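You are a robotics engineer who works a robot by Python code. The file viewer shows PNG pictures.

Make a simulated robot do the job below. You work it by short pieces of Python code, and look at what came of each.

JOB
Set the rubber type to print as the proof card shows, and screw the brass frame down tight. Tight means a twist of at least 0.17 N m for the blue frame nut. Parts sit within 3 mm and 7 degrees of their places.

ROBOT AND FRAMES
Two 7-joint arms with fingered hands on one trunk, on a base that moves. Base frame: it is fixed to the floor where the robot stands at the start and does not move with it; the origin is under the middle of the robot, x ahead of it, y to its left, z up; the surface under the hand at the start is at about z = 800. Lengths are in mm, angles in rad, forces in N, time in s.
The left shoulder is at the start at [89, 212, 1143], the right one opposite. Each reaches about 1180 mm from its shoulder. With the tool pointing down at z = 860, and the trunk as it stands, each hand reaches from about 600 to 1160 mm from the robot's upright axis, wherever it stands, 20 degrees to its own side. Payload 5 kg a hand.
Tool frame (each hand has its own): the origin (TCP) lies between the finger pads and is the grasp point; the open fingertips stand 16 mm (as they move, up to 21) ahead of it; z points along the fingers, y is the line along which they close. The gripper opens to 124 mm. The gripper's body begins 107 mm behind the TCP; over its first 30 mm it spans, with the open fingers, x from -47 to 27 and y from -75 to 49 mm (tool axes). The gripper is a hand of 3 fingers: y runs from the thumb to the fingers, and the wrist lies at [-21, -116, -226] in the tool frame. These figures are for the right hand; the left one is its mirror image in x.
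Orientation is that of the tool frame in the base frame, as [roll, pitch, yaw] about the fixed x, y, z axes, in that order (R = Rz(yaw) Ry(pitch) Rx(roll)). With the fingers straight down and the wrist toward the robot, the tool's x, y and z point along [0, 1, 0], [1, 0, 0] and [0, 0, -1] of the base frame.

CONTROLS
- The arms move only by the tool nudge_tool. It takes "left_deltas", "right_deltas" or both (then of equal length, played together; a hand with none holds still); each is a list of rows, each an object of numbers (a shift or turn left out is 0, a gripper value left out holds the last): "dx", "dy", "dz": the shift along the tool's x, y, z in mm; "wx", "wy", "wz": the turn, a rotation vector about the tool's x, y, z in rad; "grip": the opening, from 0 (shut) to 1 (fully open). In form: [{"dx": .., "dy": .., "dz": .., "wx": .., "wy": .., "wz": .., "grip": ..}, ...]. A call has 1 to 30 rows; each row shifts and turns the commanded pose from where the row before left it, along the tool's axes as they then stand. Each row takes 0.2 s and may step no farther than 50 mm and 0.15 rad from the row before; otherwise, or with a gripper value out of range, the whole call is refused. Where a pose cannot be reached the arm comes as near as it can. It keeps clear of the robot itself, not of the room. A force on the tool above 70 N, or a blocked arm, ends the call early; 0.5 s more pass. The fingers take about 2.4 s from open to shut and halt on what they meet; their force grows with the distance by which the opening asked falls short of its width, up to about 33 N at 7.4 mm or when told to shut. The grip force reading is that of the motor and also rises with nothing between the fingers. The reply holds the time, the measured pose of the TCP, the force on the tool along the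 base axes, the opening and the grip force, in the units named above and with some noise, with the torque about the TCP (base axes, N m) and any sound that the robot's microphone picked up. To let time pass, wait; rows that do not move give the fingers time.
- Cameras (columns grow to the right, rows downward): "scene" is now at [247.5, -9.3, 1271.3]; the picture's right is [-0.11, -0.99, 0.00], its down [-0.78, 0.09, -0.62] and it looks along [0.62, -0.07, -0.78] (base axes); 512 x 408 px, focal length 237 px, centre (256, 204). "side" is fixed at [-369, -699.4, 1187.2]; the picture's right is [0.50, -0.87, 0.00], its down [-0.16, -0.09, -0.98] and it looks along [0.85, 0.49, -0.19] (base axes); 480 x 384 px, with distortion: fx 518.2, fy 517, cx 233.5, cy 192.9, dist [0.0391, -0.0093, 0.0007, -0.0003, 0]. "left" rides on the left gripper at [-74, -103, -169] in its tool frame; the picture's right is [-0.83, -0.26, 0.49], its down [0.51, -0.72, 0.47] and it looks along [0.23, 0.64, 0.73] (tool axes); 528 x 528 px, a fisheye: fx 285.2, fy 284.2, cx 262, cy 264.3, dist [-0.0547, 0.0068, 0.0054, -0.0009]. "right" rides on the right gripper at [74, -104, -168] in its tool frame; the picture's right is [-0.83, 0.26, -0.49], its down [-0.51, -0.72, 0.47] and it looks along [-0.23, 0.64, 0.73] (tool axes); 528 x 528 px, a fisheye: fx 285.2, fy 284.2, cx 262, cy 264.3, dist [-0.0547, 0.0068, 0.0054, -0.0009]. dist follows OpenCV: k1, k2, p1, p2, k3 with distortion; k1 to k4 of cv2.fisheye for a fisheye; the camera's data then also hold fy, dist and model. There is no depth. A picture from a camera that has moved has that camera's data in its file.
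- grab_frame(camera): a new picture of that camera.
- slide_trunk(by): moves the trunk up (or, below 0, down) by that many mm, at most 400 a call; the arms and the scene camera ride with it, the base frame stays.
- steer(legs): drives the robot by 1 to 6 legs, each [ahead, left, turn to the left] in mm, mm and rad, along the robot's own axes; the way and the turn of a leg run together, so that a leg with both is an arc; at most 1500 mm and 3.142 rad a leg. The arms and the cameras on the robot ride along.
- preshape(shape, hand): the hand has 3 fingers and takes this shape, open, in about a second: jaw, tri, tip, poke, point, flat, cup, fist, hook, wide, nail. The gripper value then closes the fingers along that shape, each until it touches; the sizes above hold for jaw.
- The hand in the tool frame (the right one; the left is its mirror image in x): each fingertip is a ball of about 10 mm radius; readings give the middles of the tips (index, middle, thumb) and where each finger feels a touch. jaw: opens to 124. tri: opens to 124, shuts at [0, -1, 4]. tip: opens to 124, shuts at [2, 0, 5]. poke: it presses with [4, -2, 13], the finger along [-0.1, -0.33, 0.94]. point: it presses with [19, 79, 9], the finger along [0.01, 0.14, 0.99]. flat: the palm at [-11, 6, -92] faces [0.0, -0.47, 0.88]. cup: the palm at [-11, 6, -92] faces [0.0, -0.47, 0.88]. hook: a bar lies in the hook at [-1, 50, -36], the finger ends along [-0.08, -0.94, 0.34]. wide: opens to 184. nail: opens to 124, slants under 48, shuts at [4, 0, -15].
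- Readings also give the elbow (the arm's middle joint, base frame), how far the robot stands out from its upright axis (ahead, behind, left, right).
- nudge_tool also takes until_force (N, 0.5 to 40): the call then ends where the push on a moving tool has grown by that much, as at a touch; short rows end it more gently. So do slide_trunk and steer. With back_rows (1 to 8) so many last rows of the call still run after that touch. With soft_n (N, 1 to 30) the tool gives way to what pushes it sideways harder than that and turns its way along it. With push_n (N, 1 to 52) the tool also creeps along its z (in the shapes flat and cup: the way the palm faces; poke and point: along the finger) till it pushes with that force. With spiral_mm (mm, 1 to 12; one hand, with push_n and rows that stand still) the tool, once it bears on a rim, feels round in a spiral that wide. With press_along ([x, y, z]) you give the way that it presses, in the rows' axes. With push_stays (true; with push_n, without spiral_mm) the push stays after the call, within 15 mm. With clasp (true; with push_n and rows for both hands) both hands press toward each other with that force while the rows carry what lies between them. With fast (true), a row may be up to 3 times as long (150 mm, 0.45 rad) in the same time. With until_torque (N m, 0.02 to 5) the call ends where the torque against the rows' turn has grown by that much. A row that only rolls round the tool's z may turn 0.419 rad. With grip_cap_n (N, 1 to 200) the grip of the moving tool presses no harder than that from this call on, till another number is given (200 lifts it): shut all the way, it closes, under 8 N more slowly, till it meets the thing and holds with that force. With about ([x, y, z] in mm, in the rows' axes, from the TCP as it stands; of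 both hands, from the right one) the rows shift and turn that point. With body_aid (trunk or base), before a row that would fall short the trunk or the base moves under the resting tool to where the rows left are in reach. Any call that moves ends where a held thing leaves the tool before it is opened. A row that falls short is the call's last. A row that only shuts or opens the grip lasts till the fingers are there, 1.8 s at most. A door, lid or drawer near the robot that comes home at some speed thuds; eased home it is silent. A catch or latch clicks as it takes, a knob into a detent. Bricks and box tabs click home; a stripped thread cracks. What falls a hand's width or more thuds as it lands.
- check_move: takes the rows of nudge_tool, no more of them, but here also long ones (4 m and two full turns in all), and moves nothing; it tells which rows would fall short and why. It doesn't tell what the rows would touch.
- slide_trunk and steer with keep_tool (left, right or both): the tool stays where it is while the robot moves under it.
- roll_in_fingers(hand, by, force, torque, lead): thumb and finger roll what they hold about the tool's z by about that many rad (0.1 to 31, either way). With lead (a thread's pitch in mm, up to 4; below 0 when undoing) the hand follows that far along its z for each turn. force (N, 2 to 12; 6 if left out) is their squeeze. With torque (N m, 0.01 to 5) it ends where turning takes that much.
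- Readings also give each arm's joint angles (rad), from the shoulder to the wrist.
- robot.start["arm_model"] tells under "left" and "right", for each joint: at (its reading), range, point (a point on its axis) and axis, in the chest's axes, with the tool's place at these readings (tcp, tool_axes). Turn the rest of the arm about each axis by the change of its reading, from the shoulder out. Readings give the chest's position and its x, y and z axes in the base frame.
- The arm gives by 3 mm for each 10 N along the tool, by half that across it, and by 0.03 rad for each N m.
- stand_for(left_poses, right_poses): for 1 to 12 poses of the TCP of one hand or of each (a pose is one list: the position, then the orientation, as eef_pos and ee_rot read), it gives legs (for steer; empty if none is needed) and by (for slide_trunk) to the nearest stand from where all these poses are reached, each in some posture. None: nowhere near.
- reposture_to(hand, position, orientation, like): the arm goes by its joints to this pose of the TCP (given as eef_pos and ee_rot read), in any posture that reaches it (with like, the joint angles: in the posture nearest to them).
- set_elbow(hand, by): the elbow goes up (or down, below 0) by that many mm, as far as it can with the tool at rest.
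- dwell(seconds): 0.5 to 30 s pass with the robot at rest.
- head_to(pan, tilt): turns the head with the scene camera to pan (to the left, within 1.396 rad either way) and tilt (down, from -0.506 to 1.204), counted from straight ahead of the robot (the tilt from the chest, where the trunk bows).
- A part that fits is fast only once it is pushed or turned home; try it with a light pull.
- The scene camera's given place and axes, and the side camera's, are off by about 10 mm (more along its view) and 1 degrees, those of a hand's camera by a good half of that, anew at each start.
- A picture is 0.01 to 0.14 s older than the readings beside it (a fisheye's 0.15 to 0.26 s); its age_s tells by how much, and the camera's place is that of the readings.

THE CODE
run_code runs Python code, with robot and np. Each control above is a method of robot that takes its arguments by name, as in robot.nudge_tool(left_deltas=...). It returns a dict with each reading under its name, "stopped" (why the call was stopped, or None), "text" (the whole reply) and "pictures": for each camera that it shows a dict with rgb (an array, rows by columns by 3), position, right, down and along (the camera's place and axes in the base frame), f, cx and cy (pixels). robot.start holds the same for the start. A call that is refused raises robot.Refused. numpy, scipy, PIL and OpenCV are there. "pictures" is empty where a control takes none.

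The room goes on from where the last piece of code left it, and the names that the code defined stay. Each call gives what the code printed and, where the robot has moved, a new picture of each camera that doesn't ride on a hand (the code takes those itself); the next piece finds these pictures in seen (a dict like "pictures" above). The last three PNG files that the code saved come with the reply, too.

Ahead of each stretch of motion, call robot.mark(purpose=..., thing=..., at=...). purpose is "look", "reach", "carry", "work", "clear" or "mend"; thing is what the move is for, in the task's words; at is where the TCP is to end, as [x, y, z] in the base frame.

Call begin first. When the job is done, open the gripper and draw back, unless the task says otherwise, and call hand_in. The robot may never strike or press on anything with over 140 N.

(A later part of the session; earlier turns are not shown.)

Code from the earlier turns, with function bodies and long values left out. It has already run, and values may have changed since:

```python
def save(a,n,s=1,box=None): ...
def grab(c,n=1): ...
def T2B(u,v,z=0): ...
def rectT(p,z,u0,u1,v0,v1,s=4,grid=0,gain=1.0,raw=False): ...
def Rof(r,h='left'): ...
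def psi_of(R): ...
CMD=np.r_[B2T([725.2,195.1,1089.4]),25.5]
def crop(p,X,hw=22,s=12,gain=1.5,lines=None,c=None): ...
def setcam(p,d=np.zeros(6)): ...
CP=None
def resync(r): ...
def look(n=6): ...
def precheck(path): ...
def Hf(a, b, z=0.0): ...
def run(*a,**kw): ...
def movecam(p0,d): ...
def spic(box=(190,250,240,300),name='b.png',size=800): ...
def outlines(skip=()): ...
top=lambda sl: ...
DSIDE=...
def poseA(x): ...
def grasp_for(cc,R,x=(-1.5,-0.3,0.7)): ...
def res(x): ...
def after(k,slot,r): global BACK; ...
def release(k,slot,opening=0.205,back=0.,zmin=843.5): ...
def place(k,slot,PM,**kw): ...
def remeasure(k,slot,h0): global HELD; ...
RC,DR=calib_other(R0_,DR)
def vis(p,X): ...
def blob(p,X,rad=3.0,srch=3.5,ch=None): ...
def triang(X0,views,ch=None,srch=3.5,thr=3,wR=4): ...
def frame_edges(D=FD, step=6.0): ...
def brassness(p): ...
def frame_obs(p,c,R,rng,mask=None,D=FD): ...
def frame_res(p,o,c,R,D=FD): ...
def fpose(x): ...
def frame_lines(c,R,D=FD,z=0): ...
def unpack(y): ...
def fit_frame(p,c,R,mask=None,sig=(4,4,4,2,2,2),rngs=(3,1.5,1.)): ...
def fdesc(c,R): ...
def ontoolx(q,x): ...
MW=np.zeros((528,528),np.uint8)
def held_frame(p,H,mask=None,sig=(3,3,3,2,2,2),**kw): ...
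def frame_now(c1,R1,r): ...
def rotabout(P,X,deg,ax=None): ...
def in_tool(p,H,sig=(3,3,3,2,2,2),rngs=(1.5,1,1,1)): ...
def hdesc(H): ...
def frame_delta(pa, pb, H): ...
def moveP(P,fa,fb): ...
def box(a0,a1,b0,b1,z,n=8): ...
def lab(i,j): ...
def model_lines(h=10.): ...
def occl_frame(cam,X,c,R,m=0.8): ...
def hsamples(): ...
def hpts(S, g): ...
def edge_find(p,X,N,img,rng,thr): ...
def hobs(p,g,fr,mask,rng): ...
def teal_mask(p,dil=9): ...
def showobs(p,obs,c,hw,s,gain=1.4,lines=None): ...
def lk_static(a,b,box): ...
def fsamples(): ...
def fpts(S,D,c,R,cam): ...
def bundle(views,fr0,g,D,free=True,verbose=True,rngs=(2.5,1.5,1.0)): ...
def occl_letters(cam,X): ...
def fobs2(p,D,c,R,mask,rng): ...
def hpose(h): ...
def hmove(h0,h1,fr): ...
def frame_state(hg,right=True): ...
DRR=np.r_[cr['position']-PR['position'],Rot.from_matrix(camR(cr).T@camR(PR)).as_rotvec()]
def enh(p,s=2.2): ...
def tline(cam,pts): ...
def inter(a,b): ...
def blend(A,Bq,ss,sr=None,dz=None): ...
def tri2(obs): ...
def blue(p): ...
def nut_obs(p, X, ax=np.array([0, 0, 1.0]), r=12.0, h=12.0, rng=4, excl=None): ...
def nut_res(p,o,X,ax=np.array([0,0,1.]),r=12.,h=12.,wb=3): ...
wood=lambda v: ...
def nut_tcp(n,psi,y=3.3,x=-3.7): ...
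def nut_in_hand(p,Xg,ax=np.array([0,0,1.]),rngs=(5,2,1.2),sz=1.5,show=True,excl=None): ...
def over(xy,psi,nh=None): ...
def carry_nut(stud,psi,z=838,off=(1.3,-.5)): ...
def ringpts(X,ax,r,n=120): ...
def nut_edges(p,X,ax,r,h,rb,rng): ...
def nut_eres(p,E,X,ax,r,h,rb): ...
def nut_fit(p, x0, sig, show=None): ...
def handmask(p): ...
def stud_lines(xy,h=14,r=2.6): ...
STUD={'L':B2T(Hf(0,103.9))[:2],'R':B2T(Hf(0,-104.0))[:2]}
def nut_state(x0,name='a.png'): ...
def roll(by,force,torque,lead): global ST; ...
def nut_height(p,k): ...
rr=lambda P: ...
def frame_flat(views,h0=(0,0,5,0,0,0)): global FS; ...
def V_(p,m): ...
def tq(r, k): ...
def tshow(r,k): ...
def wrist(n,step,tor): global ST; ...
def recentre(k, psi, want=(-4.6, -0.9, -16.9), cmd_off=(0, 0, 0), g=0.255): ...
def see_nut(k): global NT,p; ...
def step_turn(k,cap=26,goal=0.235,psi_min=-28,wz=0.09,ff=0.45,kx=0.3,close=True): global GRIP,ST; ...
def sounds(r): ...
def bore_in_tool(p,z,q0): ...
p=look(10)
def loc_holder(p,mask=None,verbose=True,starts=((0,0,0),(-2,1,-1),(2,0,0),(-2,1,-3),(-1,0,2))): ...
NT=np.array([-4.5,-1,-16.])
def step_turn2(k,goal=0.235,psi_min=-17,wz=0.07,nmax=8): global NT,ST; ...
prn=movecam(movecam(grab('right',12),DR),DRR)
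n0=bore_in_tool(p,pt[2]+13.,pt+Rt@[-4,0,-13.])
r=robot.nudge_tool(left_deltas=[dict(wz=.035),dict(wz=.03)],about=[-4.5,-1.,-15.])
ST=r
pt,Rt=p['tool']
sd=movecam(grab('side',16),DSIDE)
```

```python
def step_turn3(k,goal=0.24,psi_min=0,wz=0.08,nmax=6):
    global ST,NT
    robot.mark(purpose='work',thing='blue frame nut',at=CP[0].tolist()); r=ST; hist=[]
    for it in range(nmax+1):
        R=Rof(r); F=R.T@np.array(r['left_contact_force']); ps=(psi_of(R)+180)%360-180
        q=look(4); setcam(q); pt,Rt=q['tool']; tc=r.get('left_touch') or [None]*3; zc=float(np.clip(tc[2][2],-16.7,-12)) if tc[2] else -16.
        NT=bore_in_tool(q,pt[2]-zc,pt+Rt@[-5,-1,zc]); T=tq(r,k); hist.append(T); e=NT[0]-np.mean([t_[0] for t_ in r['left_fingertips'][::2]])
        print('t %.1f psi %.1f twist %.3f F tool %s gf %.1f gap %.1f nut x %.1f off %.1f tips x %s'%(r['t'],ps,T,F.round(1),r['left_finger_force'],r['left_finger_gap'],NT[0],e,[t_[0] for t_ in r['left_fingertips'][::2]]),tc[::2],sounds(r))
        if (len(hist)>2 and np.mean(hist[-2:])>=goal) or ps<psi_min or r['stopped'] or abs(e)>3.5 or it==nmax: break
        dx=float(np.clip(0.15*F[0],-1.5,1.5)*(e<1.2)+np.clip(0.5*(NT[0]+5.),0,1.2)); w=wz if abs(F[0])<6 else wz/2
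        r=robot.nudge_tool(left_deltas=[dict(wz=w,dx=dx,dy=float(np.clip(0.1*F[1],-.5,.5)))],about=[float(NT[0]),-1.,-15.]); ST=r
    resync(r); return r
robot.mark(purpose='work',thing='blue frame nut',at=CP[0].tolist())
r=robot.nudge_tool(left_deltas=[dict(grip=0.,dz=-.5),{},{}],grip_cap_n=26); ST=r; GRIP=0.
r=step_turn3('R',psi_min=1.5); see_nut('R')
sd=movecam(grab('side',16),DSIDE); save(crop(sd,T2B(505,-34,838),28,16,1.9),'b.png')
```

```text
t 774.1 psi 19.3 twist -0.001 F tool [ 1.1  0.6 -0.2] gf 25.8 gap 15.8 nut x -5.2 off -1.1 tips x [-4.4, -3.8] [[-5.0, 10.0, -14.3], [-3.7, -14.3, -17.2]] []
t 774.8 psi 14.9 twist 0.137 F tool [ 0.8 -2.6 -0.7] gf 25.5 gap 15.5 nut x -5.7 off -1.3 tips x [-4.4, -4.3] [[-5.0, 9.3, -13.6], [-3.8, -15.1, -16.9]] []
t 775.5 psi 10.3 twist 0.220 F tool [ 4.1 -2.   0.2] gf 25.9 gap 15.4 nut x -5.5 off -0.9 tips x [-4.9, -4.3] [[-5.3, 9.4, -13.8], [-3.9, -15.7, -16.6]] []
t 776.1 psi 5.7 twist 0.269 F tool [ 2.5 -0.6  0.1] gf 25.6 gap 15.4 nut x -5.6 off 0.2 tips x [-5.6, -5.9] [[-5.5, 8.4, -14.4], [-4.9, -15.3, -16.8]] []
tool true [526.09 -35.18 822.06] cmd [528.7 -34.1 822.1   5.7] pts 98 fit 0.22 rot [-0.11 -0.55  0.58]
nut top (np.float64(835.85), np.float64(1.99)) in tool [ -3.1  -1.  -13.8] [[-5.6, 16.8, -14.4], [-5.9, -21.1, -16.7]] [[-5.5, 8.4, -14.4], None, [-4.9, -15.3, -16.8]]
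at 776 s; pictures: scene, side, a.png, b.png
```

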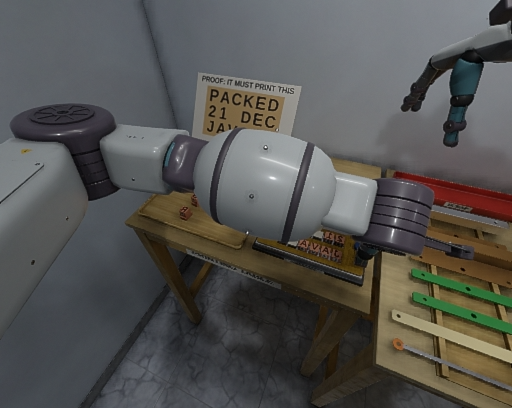

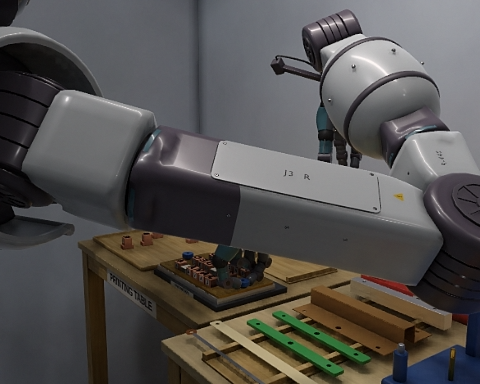

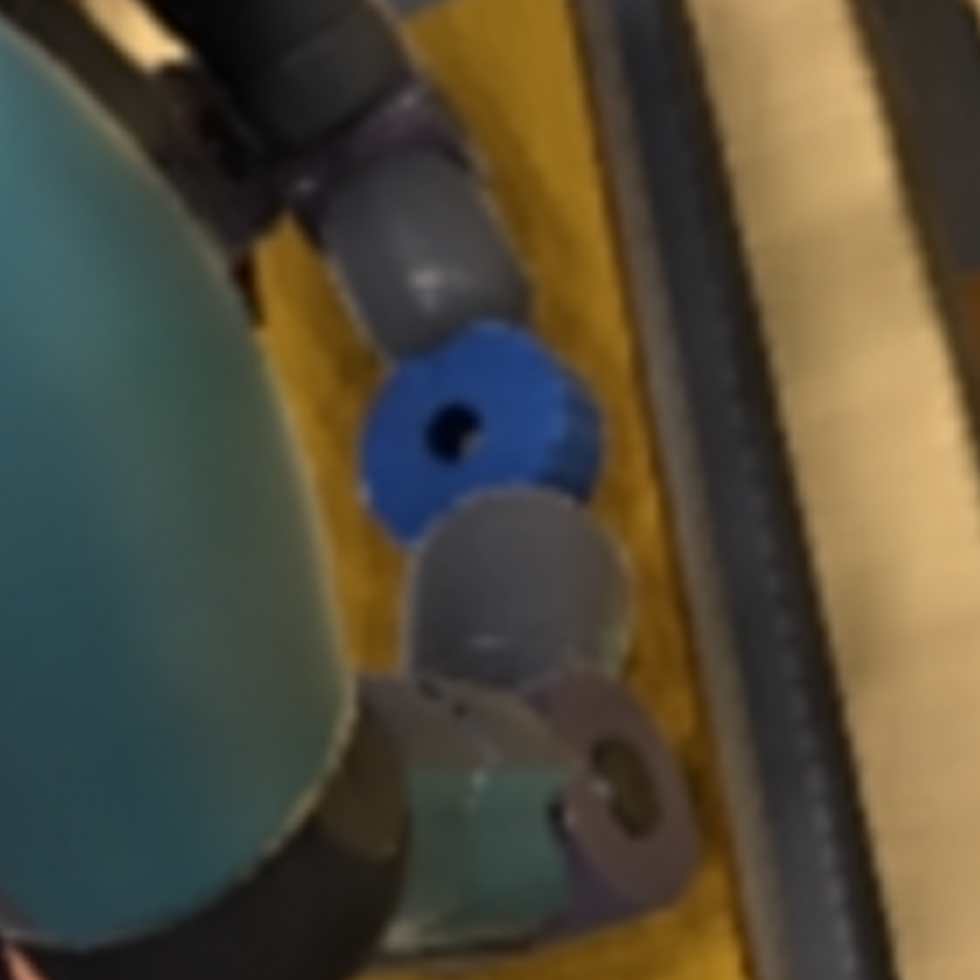

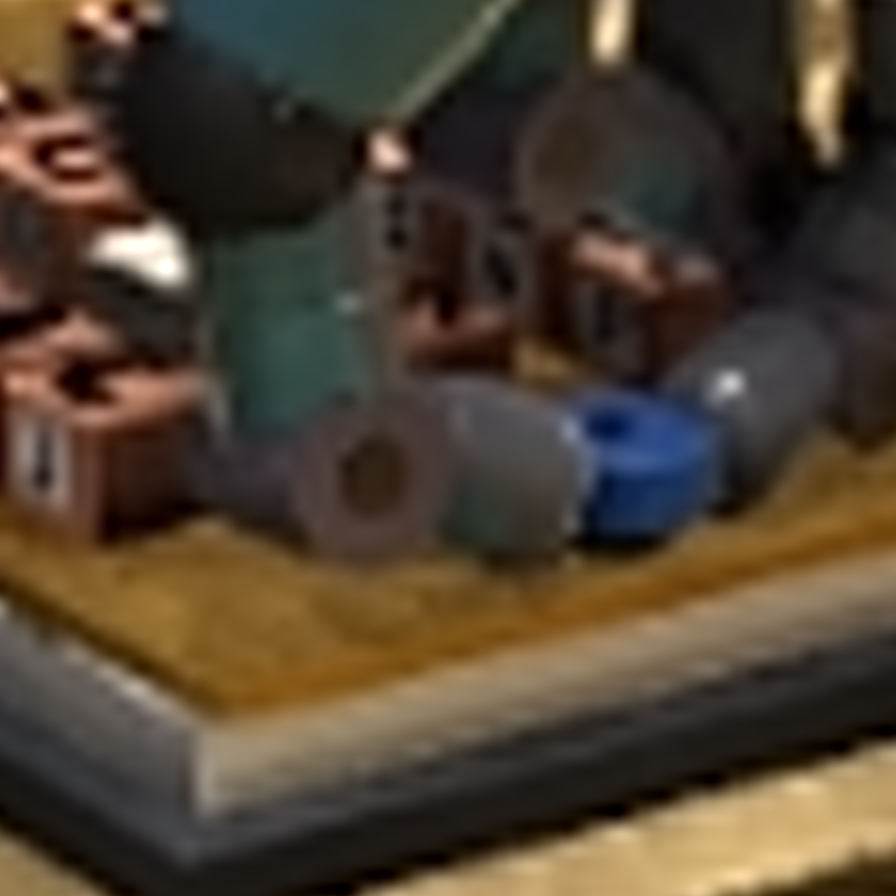

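```python
a=CMD.copy(); g=np.array([530.,255.,950.,0.])
path=[CP,a,a+[0,0,3,0],a+[0,0,12,0],a+[0,0,26,0],a+[0,3,43,0]]
for s,z in[(.05,884),(.13,902),(.25,917),(.39,929),(.53,938),(.67,944),(.8,948),(.9,950),(.97,950),(1,950)]: path.append(np.r_[a[:2]+(g[:2]-a[:2])*s,z,a[3]+(g[3]-a[3])*s])
precheck(path)
robot.mark(purpose='clear',thing='blue frame nut',at=T2B(*g[:3]).tolist())
r=run(path,{0:0.31,6:1.0},tail=[{}],grip_cap_n=200); print(sounds(r))
p=look(12); loc_holder(p,mask=teal_mask(p,7)|MW.astype(np.uint8))
print('nut tops',nut_height(p,'L'),nut_height(p,'R'))
save(np.clip(p['f32']*1.25,0,255).astype(np.uint8),'a.png',2)
im=rectT(p,838.2,445,625,-70,200,4,0,1.25); save(np.vstack([im,im[:,::-1]]),'b.png')
spic((150,225,300,320),'c.png',1300)
```

```text
t 779.4 meas [529.1 254.8 949.4] psi -0.0 tilt [ 0.  -0.2] | cmd [530. 255. 950.   0.] | F [ 0.7 -0.5 -0.1] gap 116.6 gf 0.0 elbow [ 125.  612. 1152.] stop  {}
[]
tool true [528.72 256.3  949.1 ] cmd [530. 255. 950.  -0.] pts 569 fit 0.14 rot [ 0.18 -0.02  0.07]
nut tops (np.float64(842.0), np.float64(0.08)) (np.float64(837.7), np.float64(0.14))
at 794 s; pictures: scene, side, a.png, b.png, c.png
```

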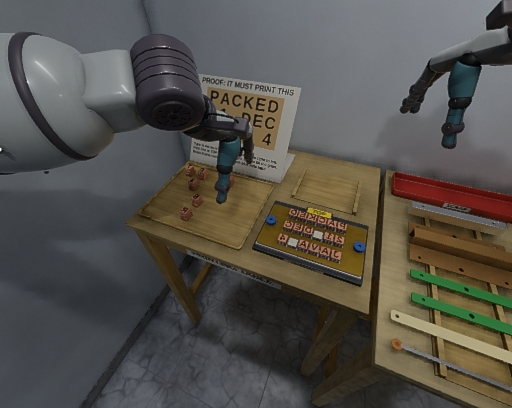

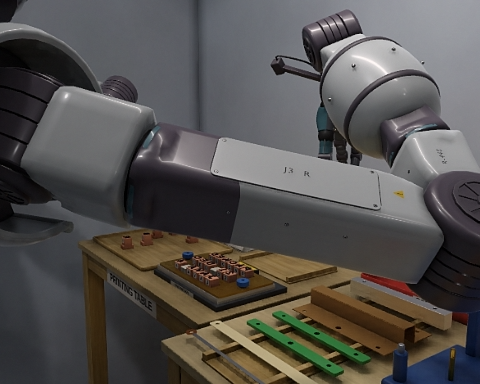

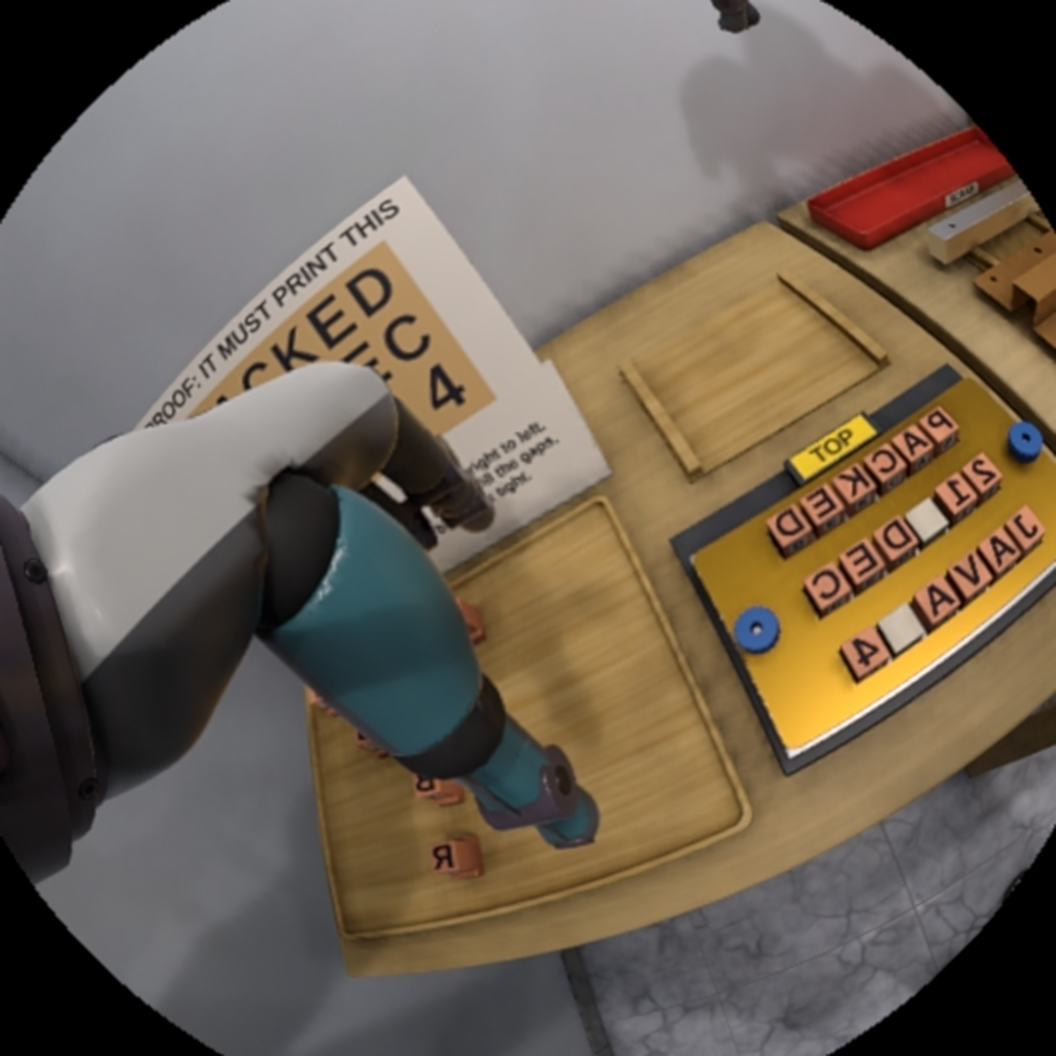

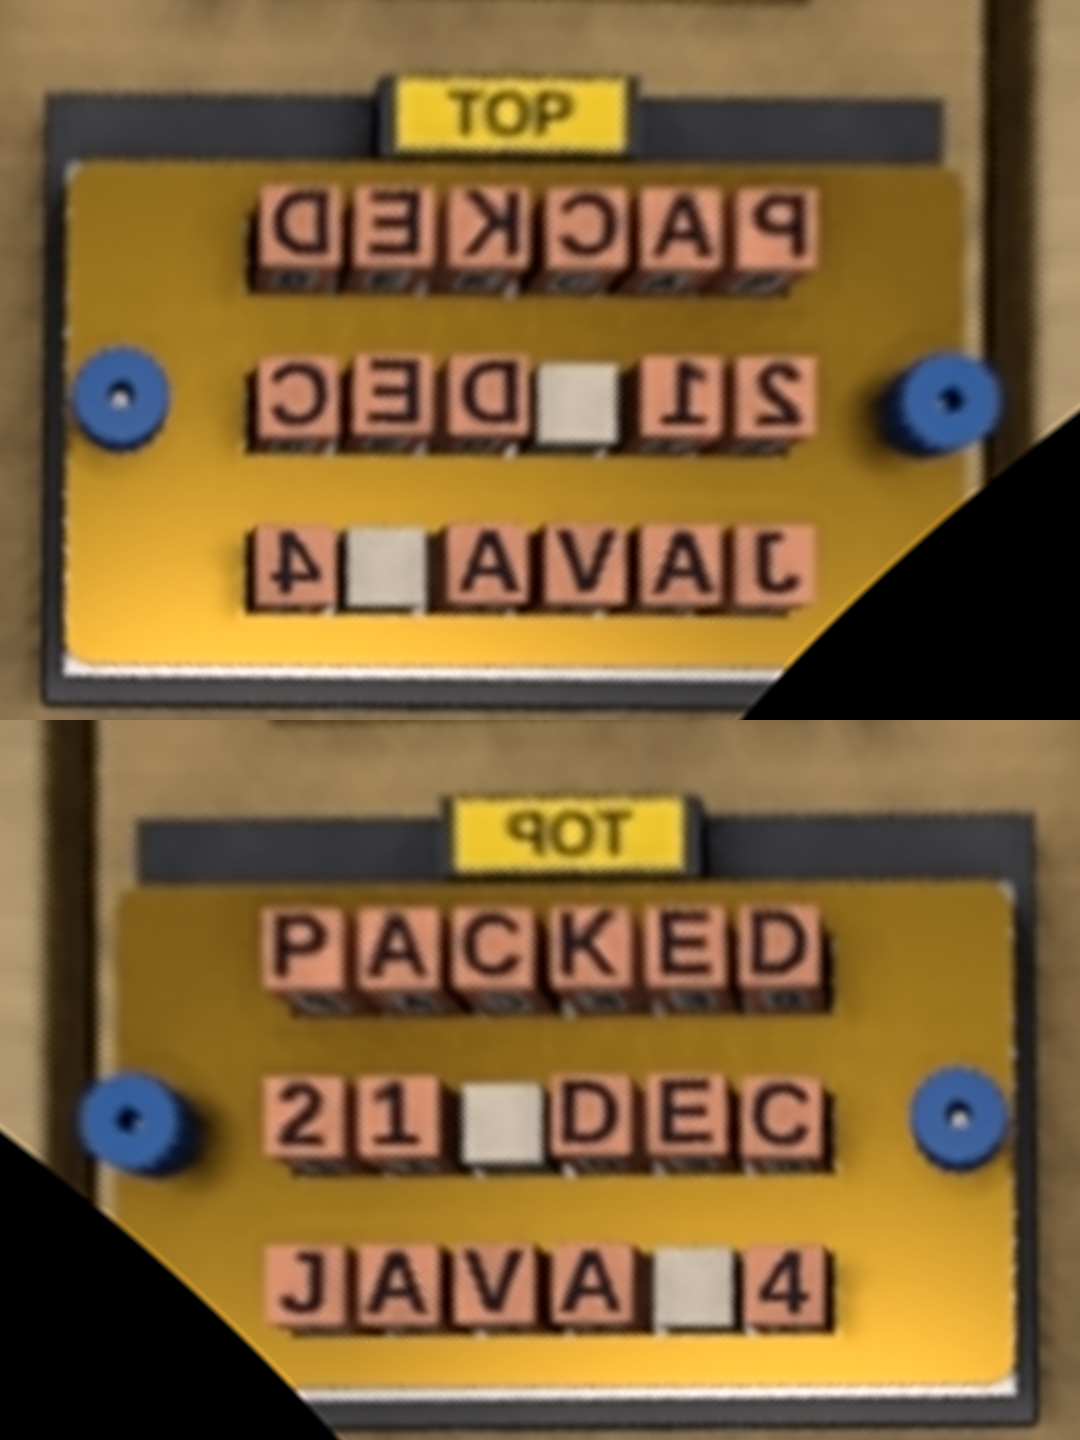

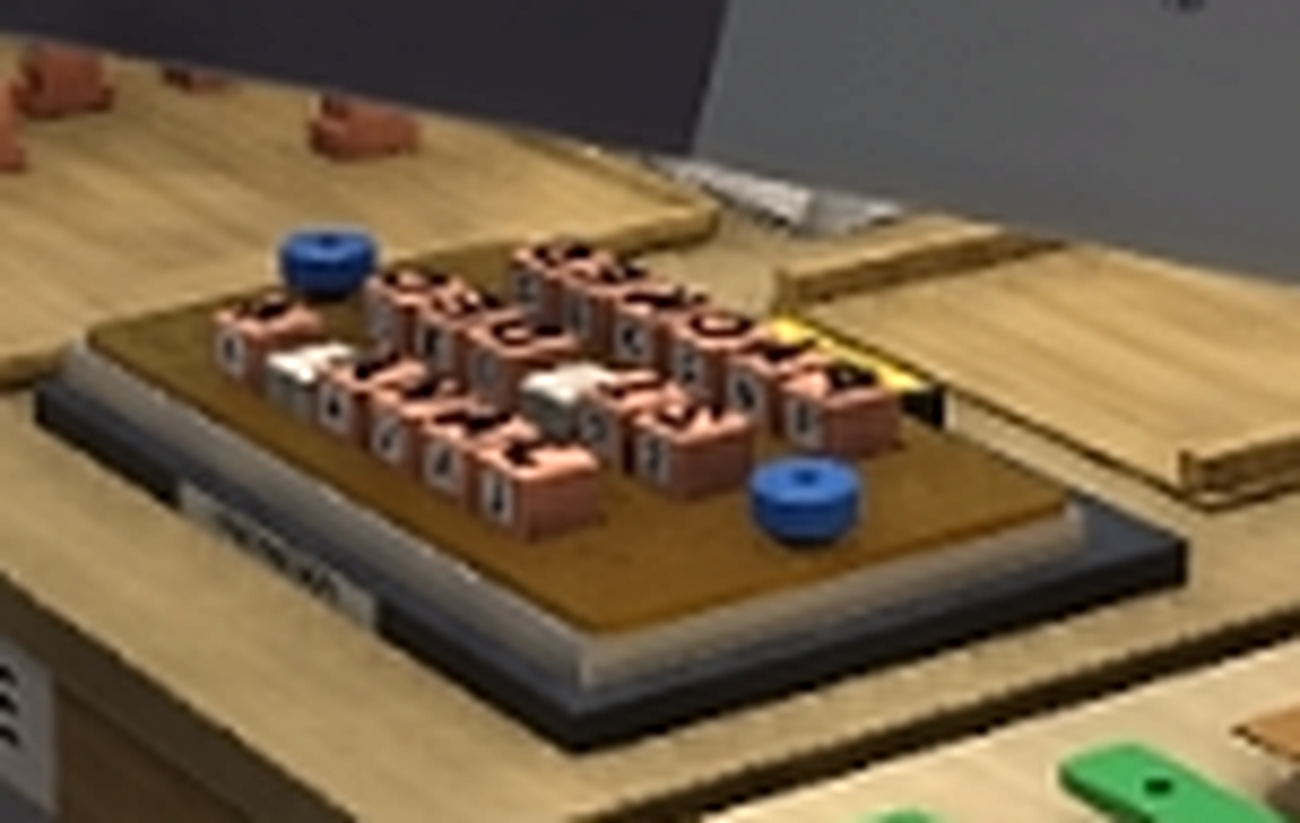

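```python
from PIL import Image
for cam in ["scene","side","left"]:
    r = robot.grab_frame(camera=cam)
    p = r["pictures"][cam]
    im = Image.fromarray(p["rgb"])
    im = im.resize((im.width*2, im.height*2), Image.LANCZOS)
    im.save(f"final_{cam}.png")
print(r["text"][:1500])
```

```text
taken
at 797 s; pictures: final_scene.png, final_side.png, final_left.png
```

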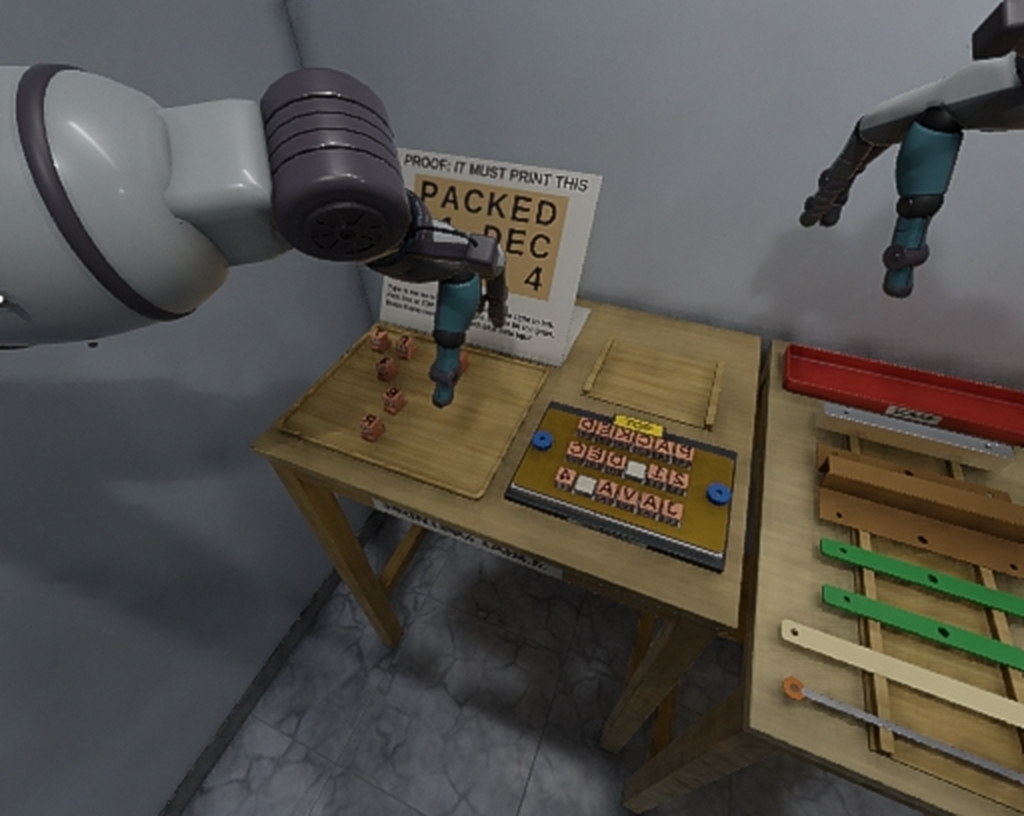

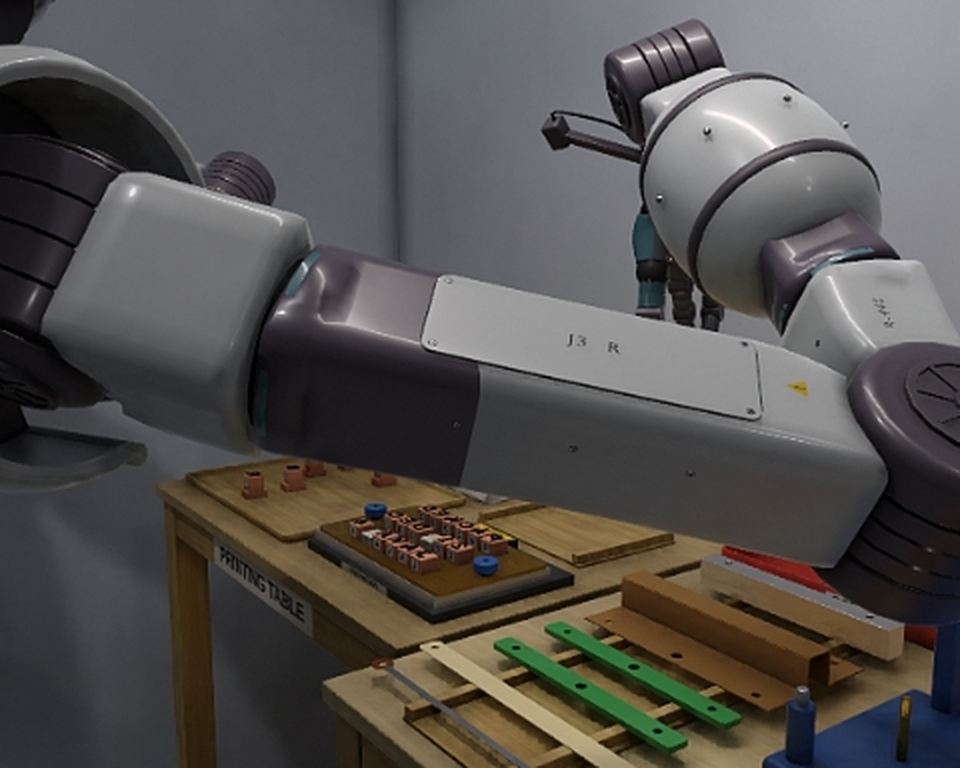

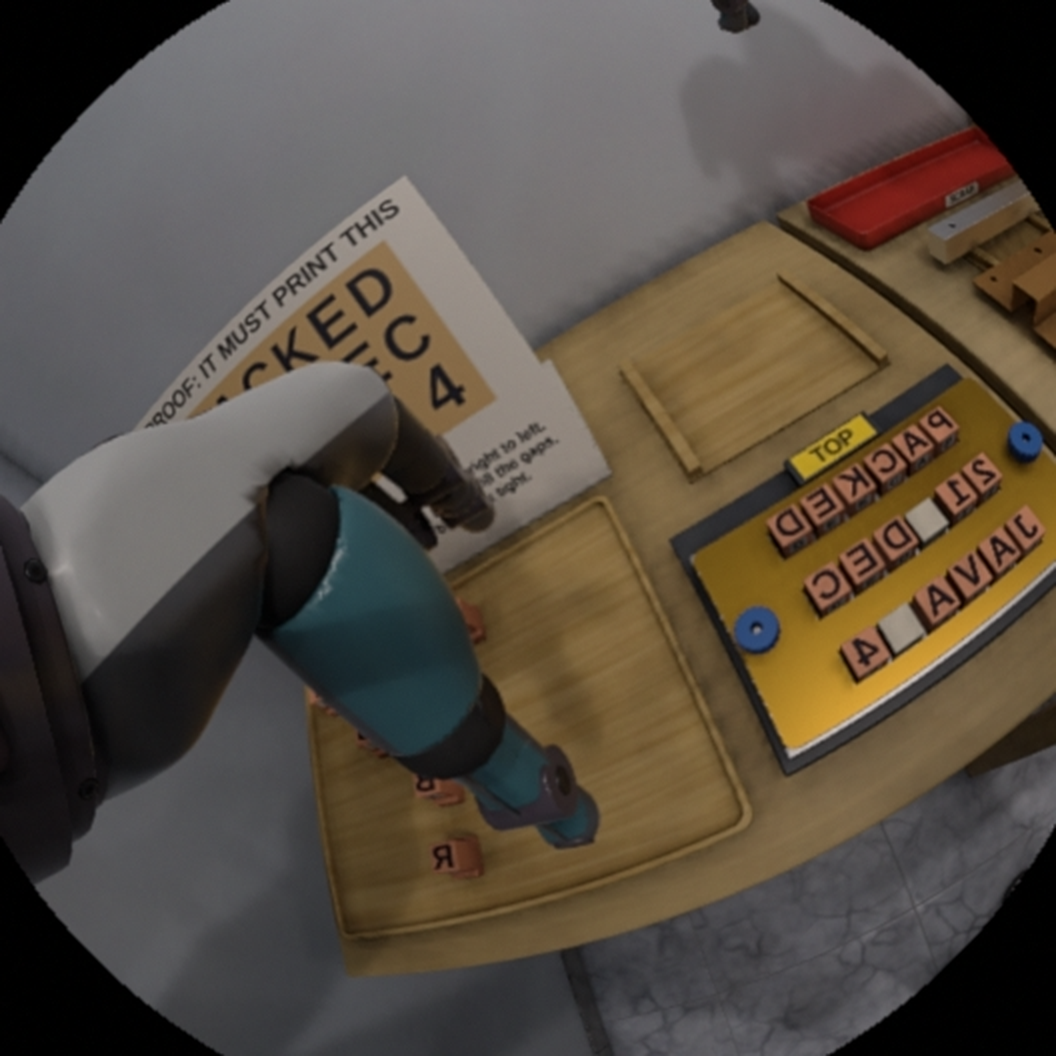

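Request:
hand_in()

```text
Handed in.
```

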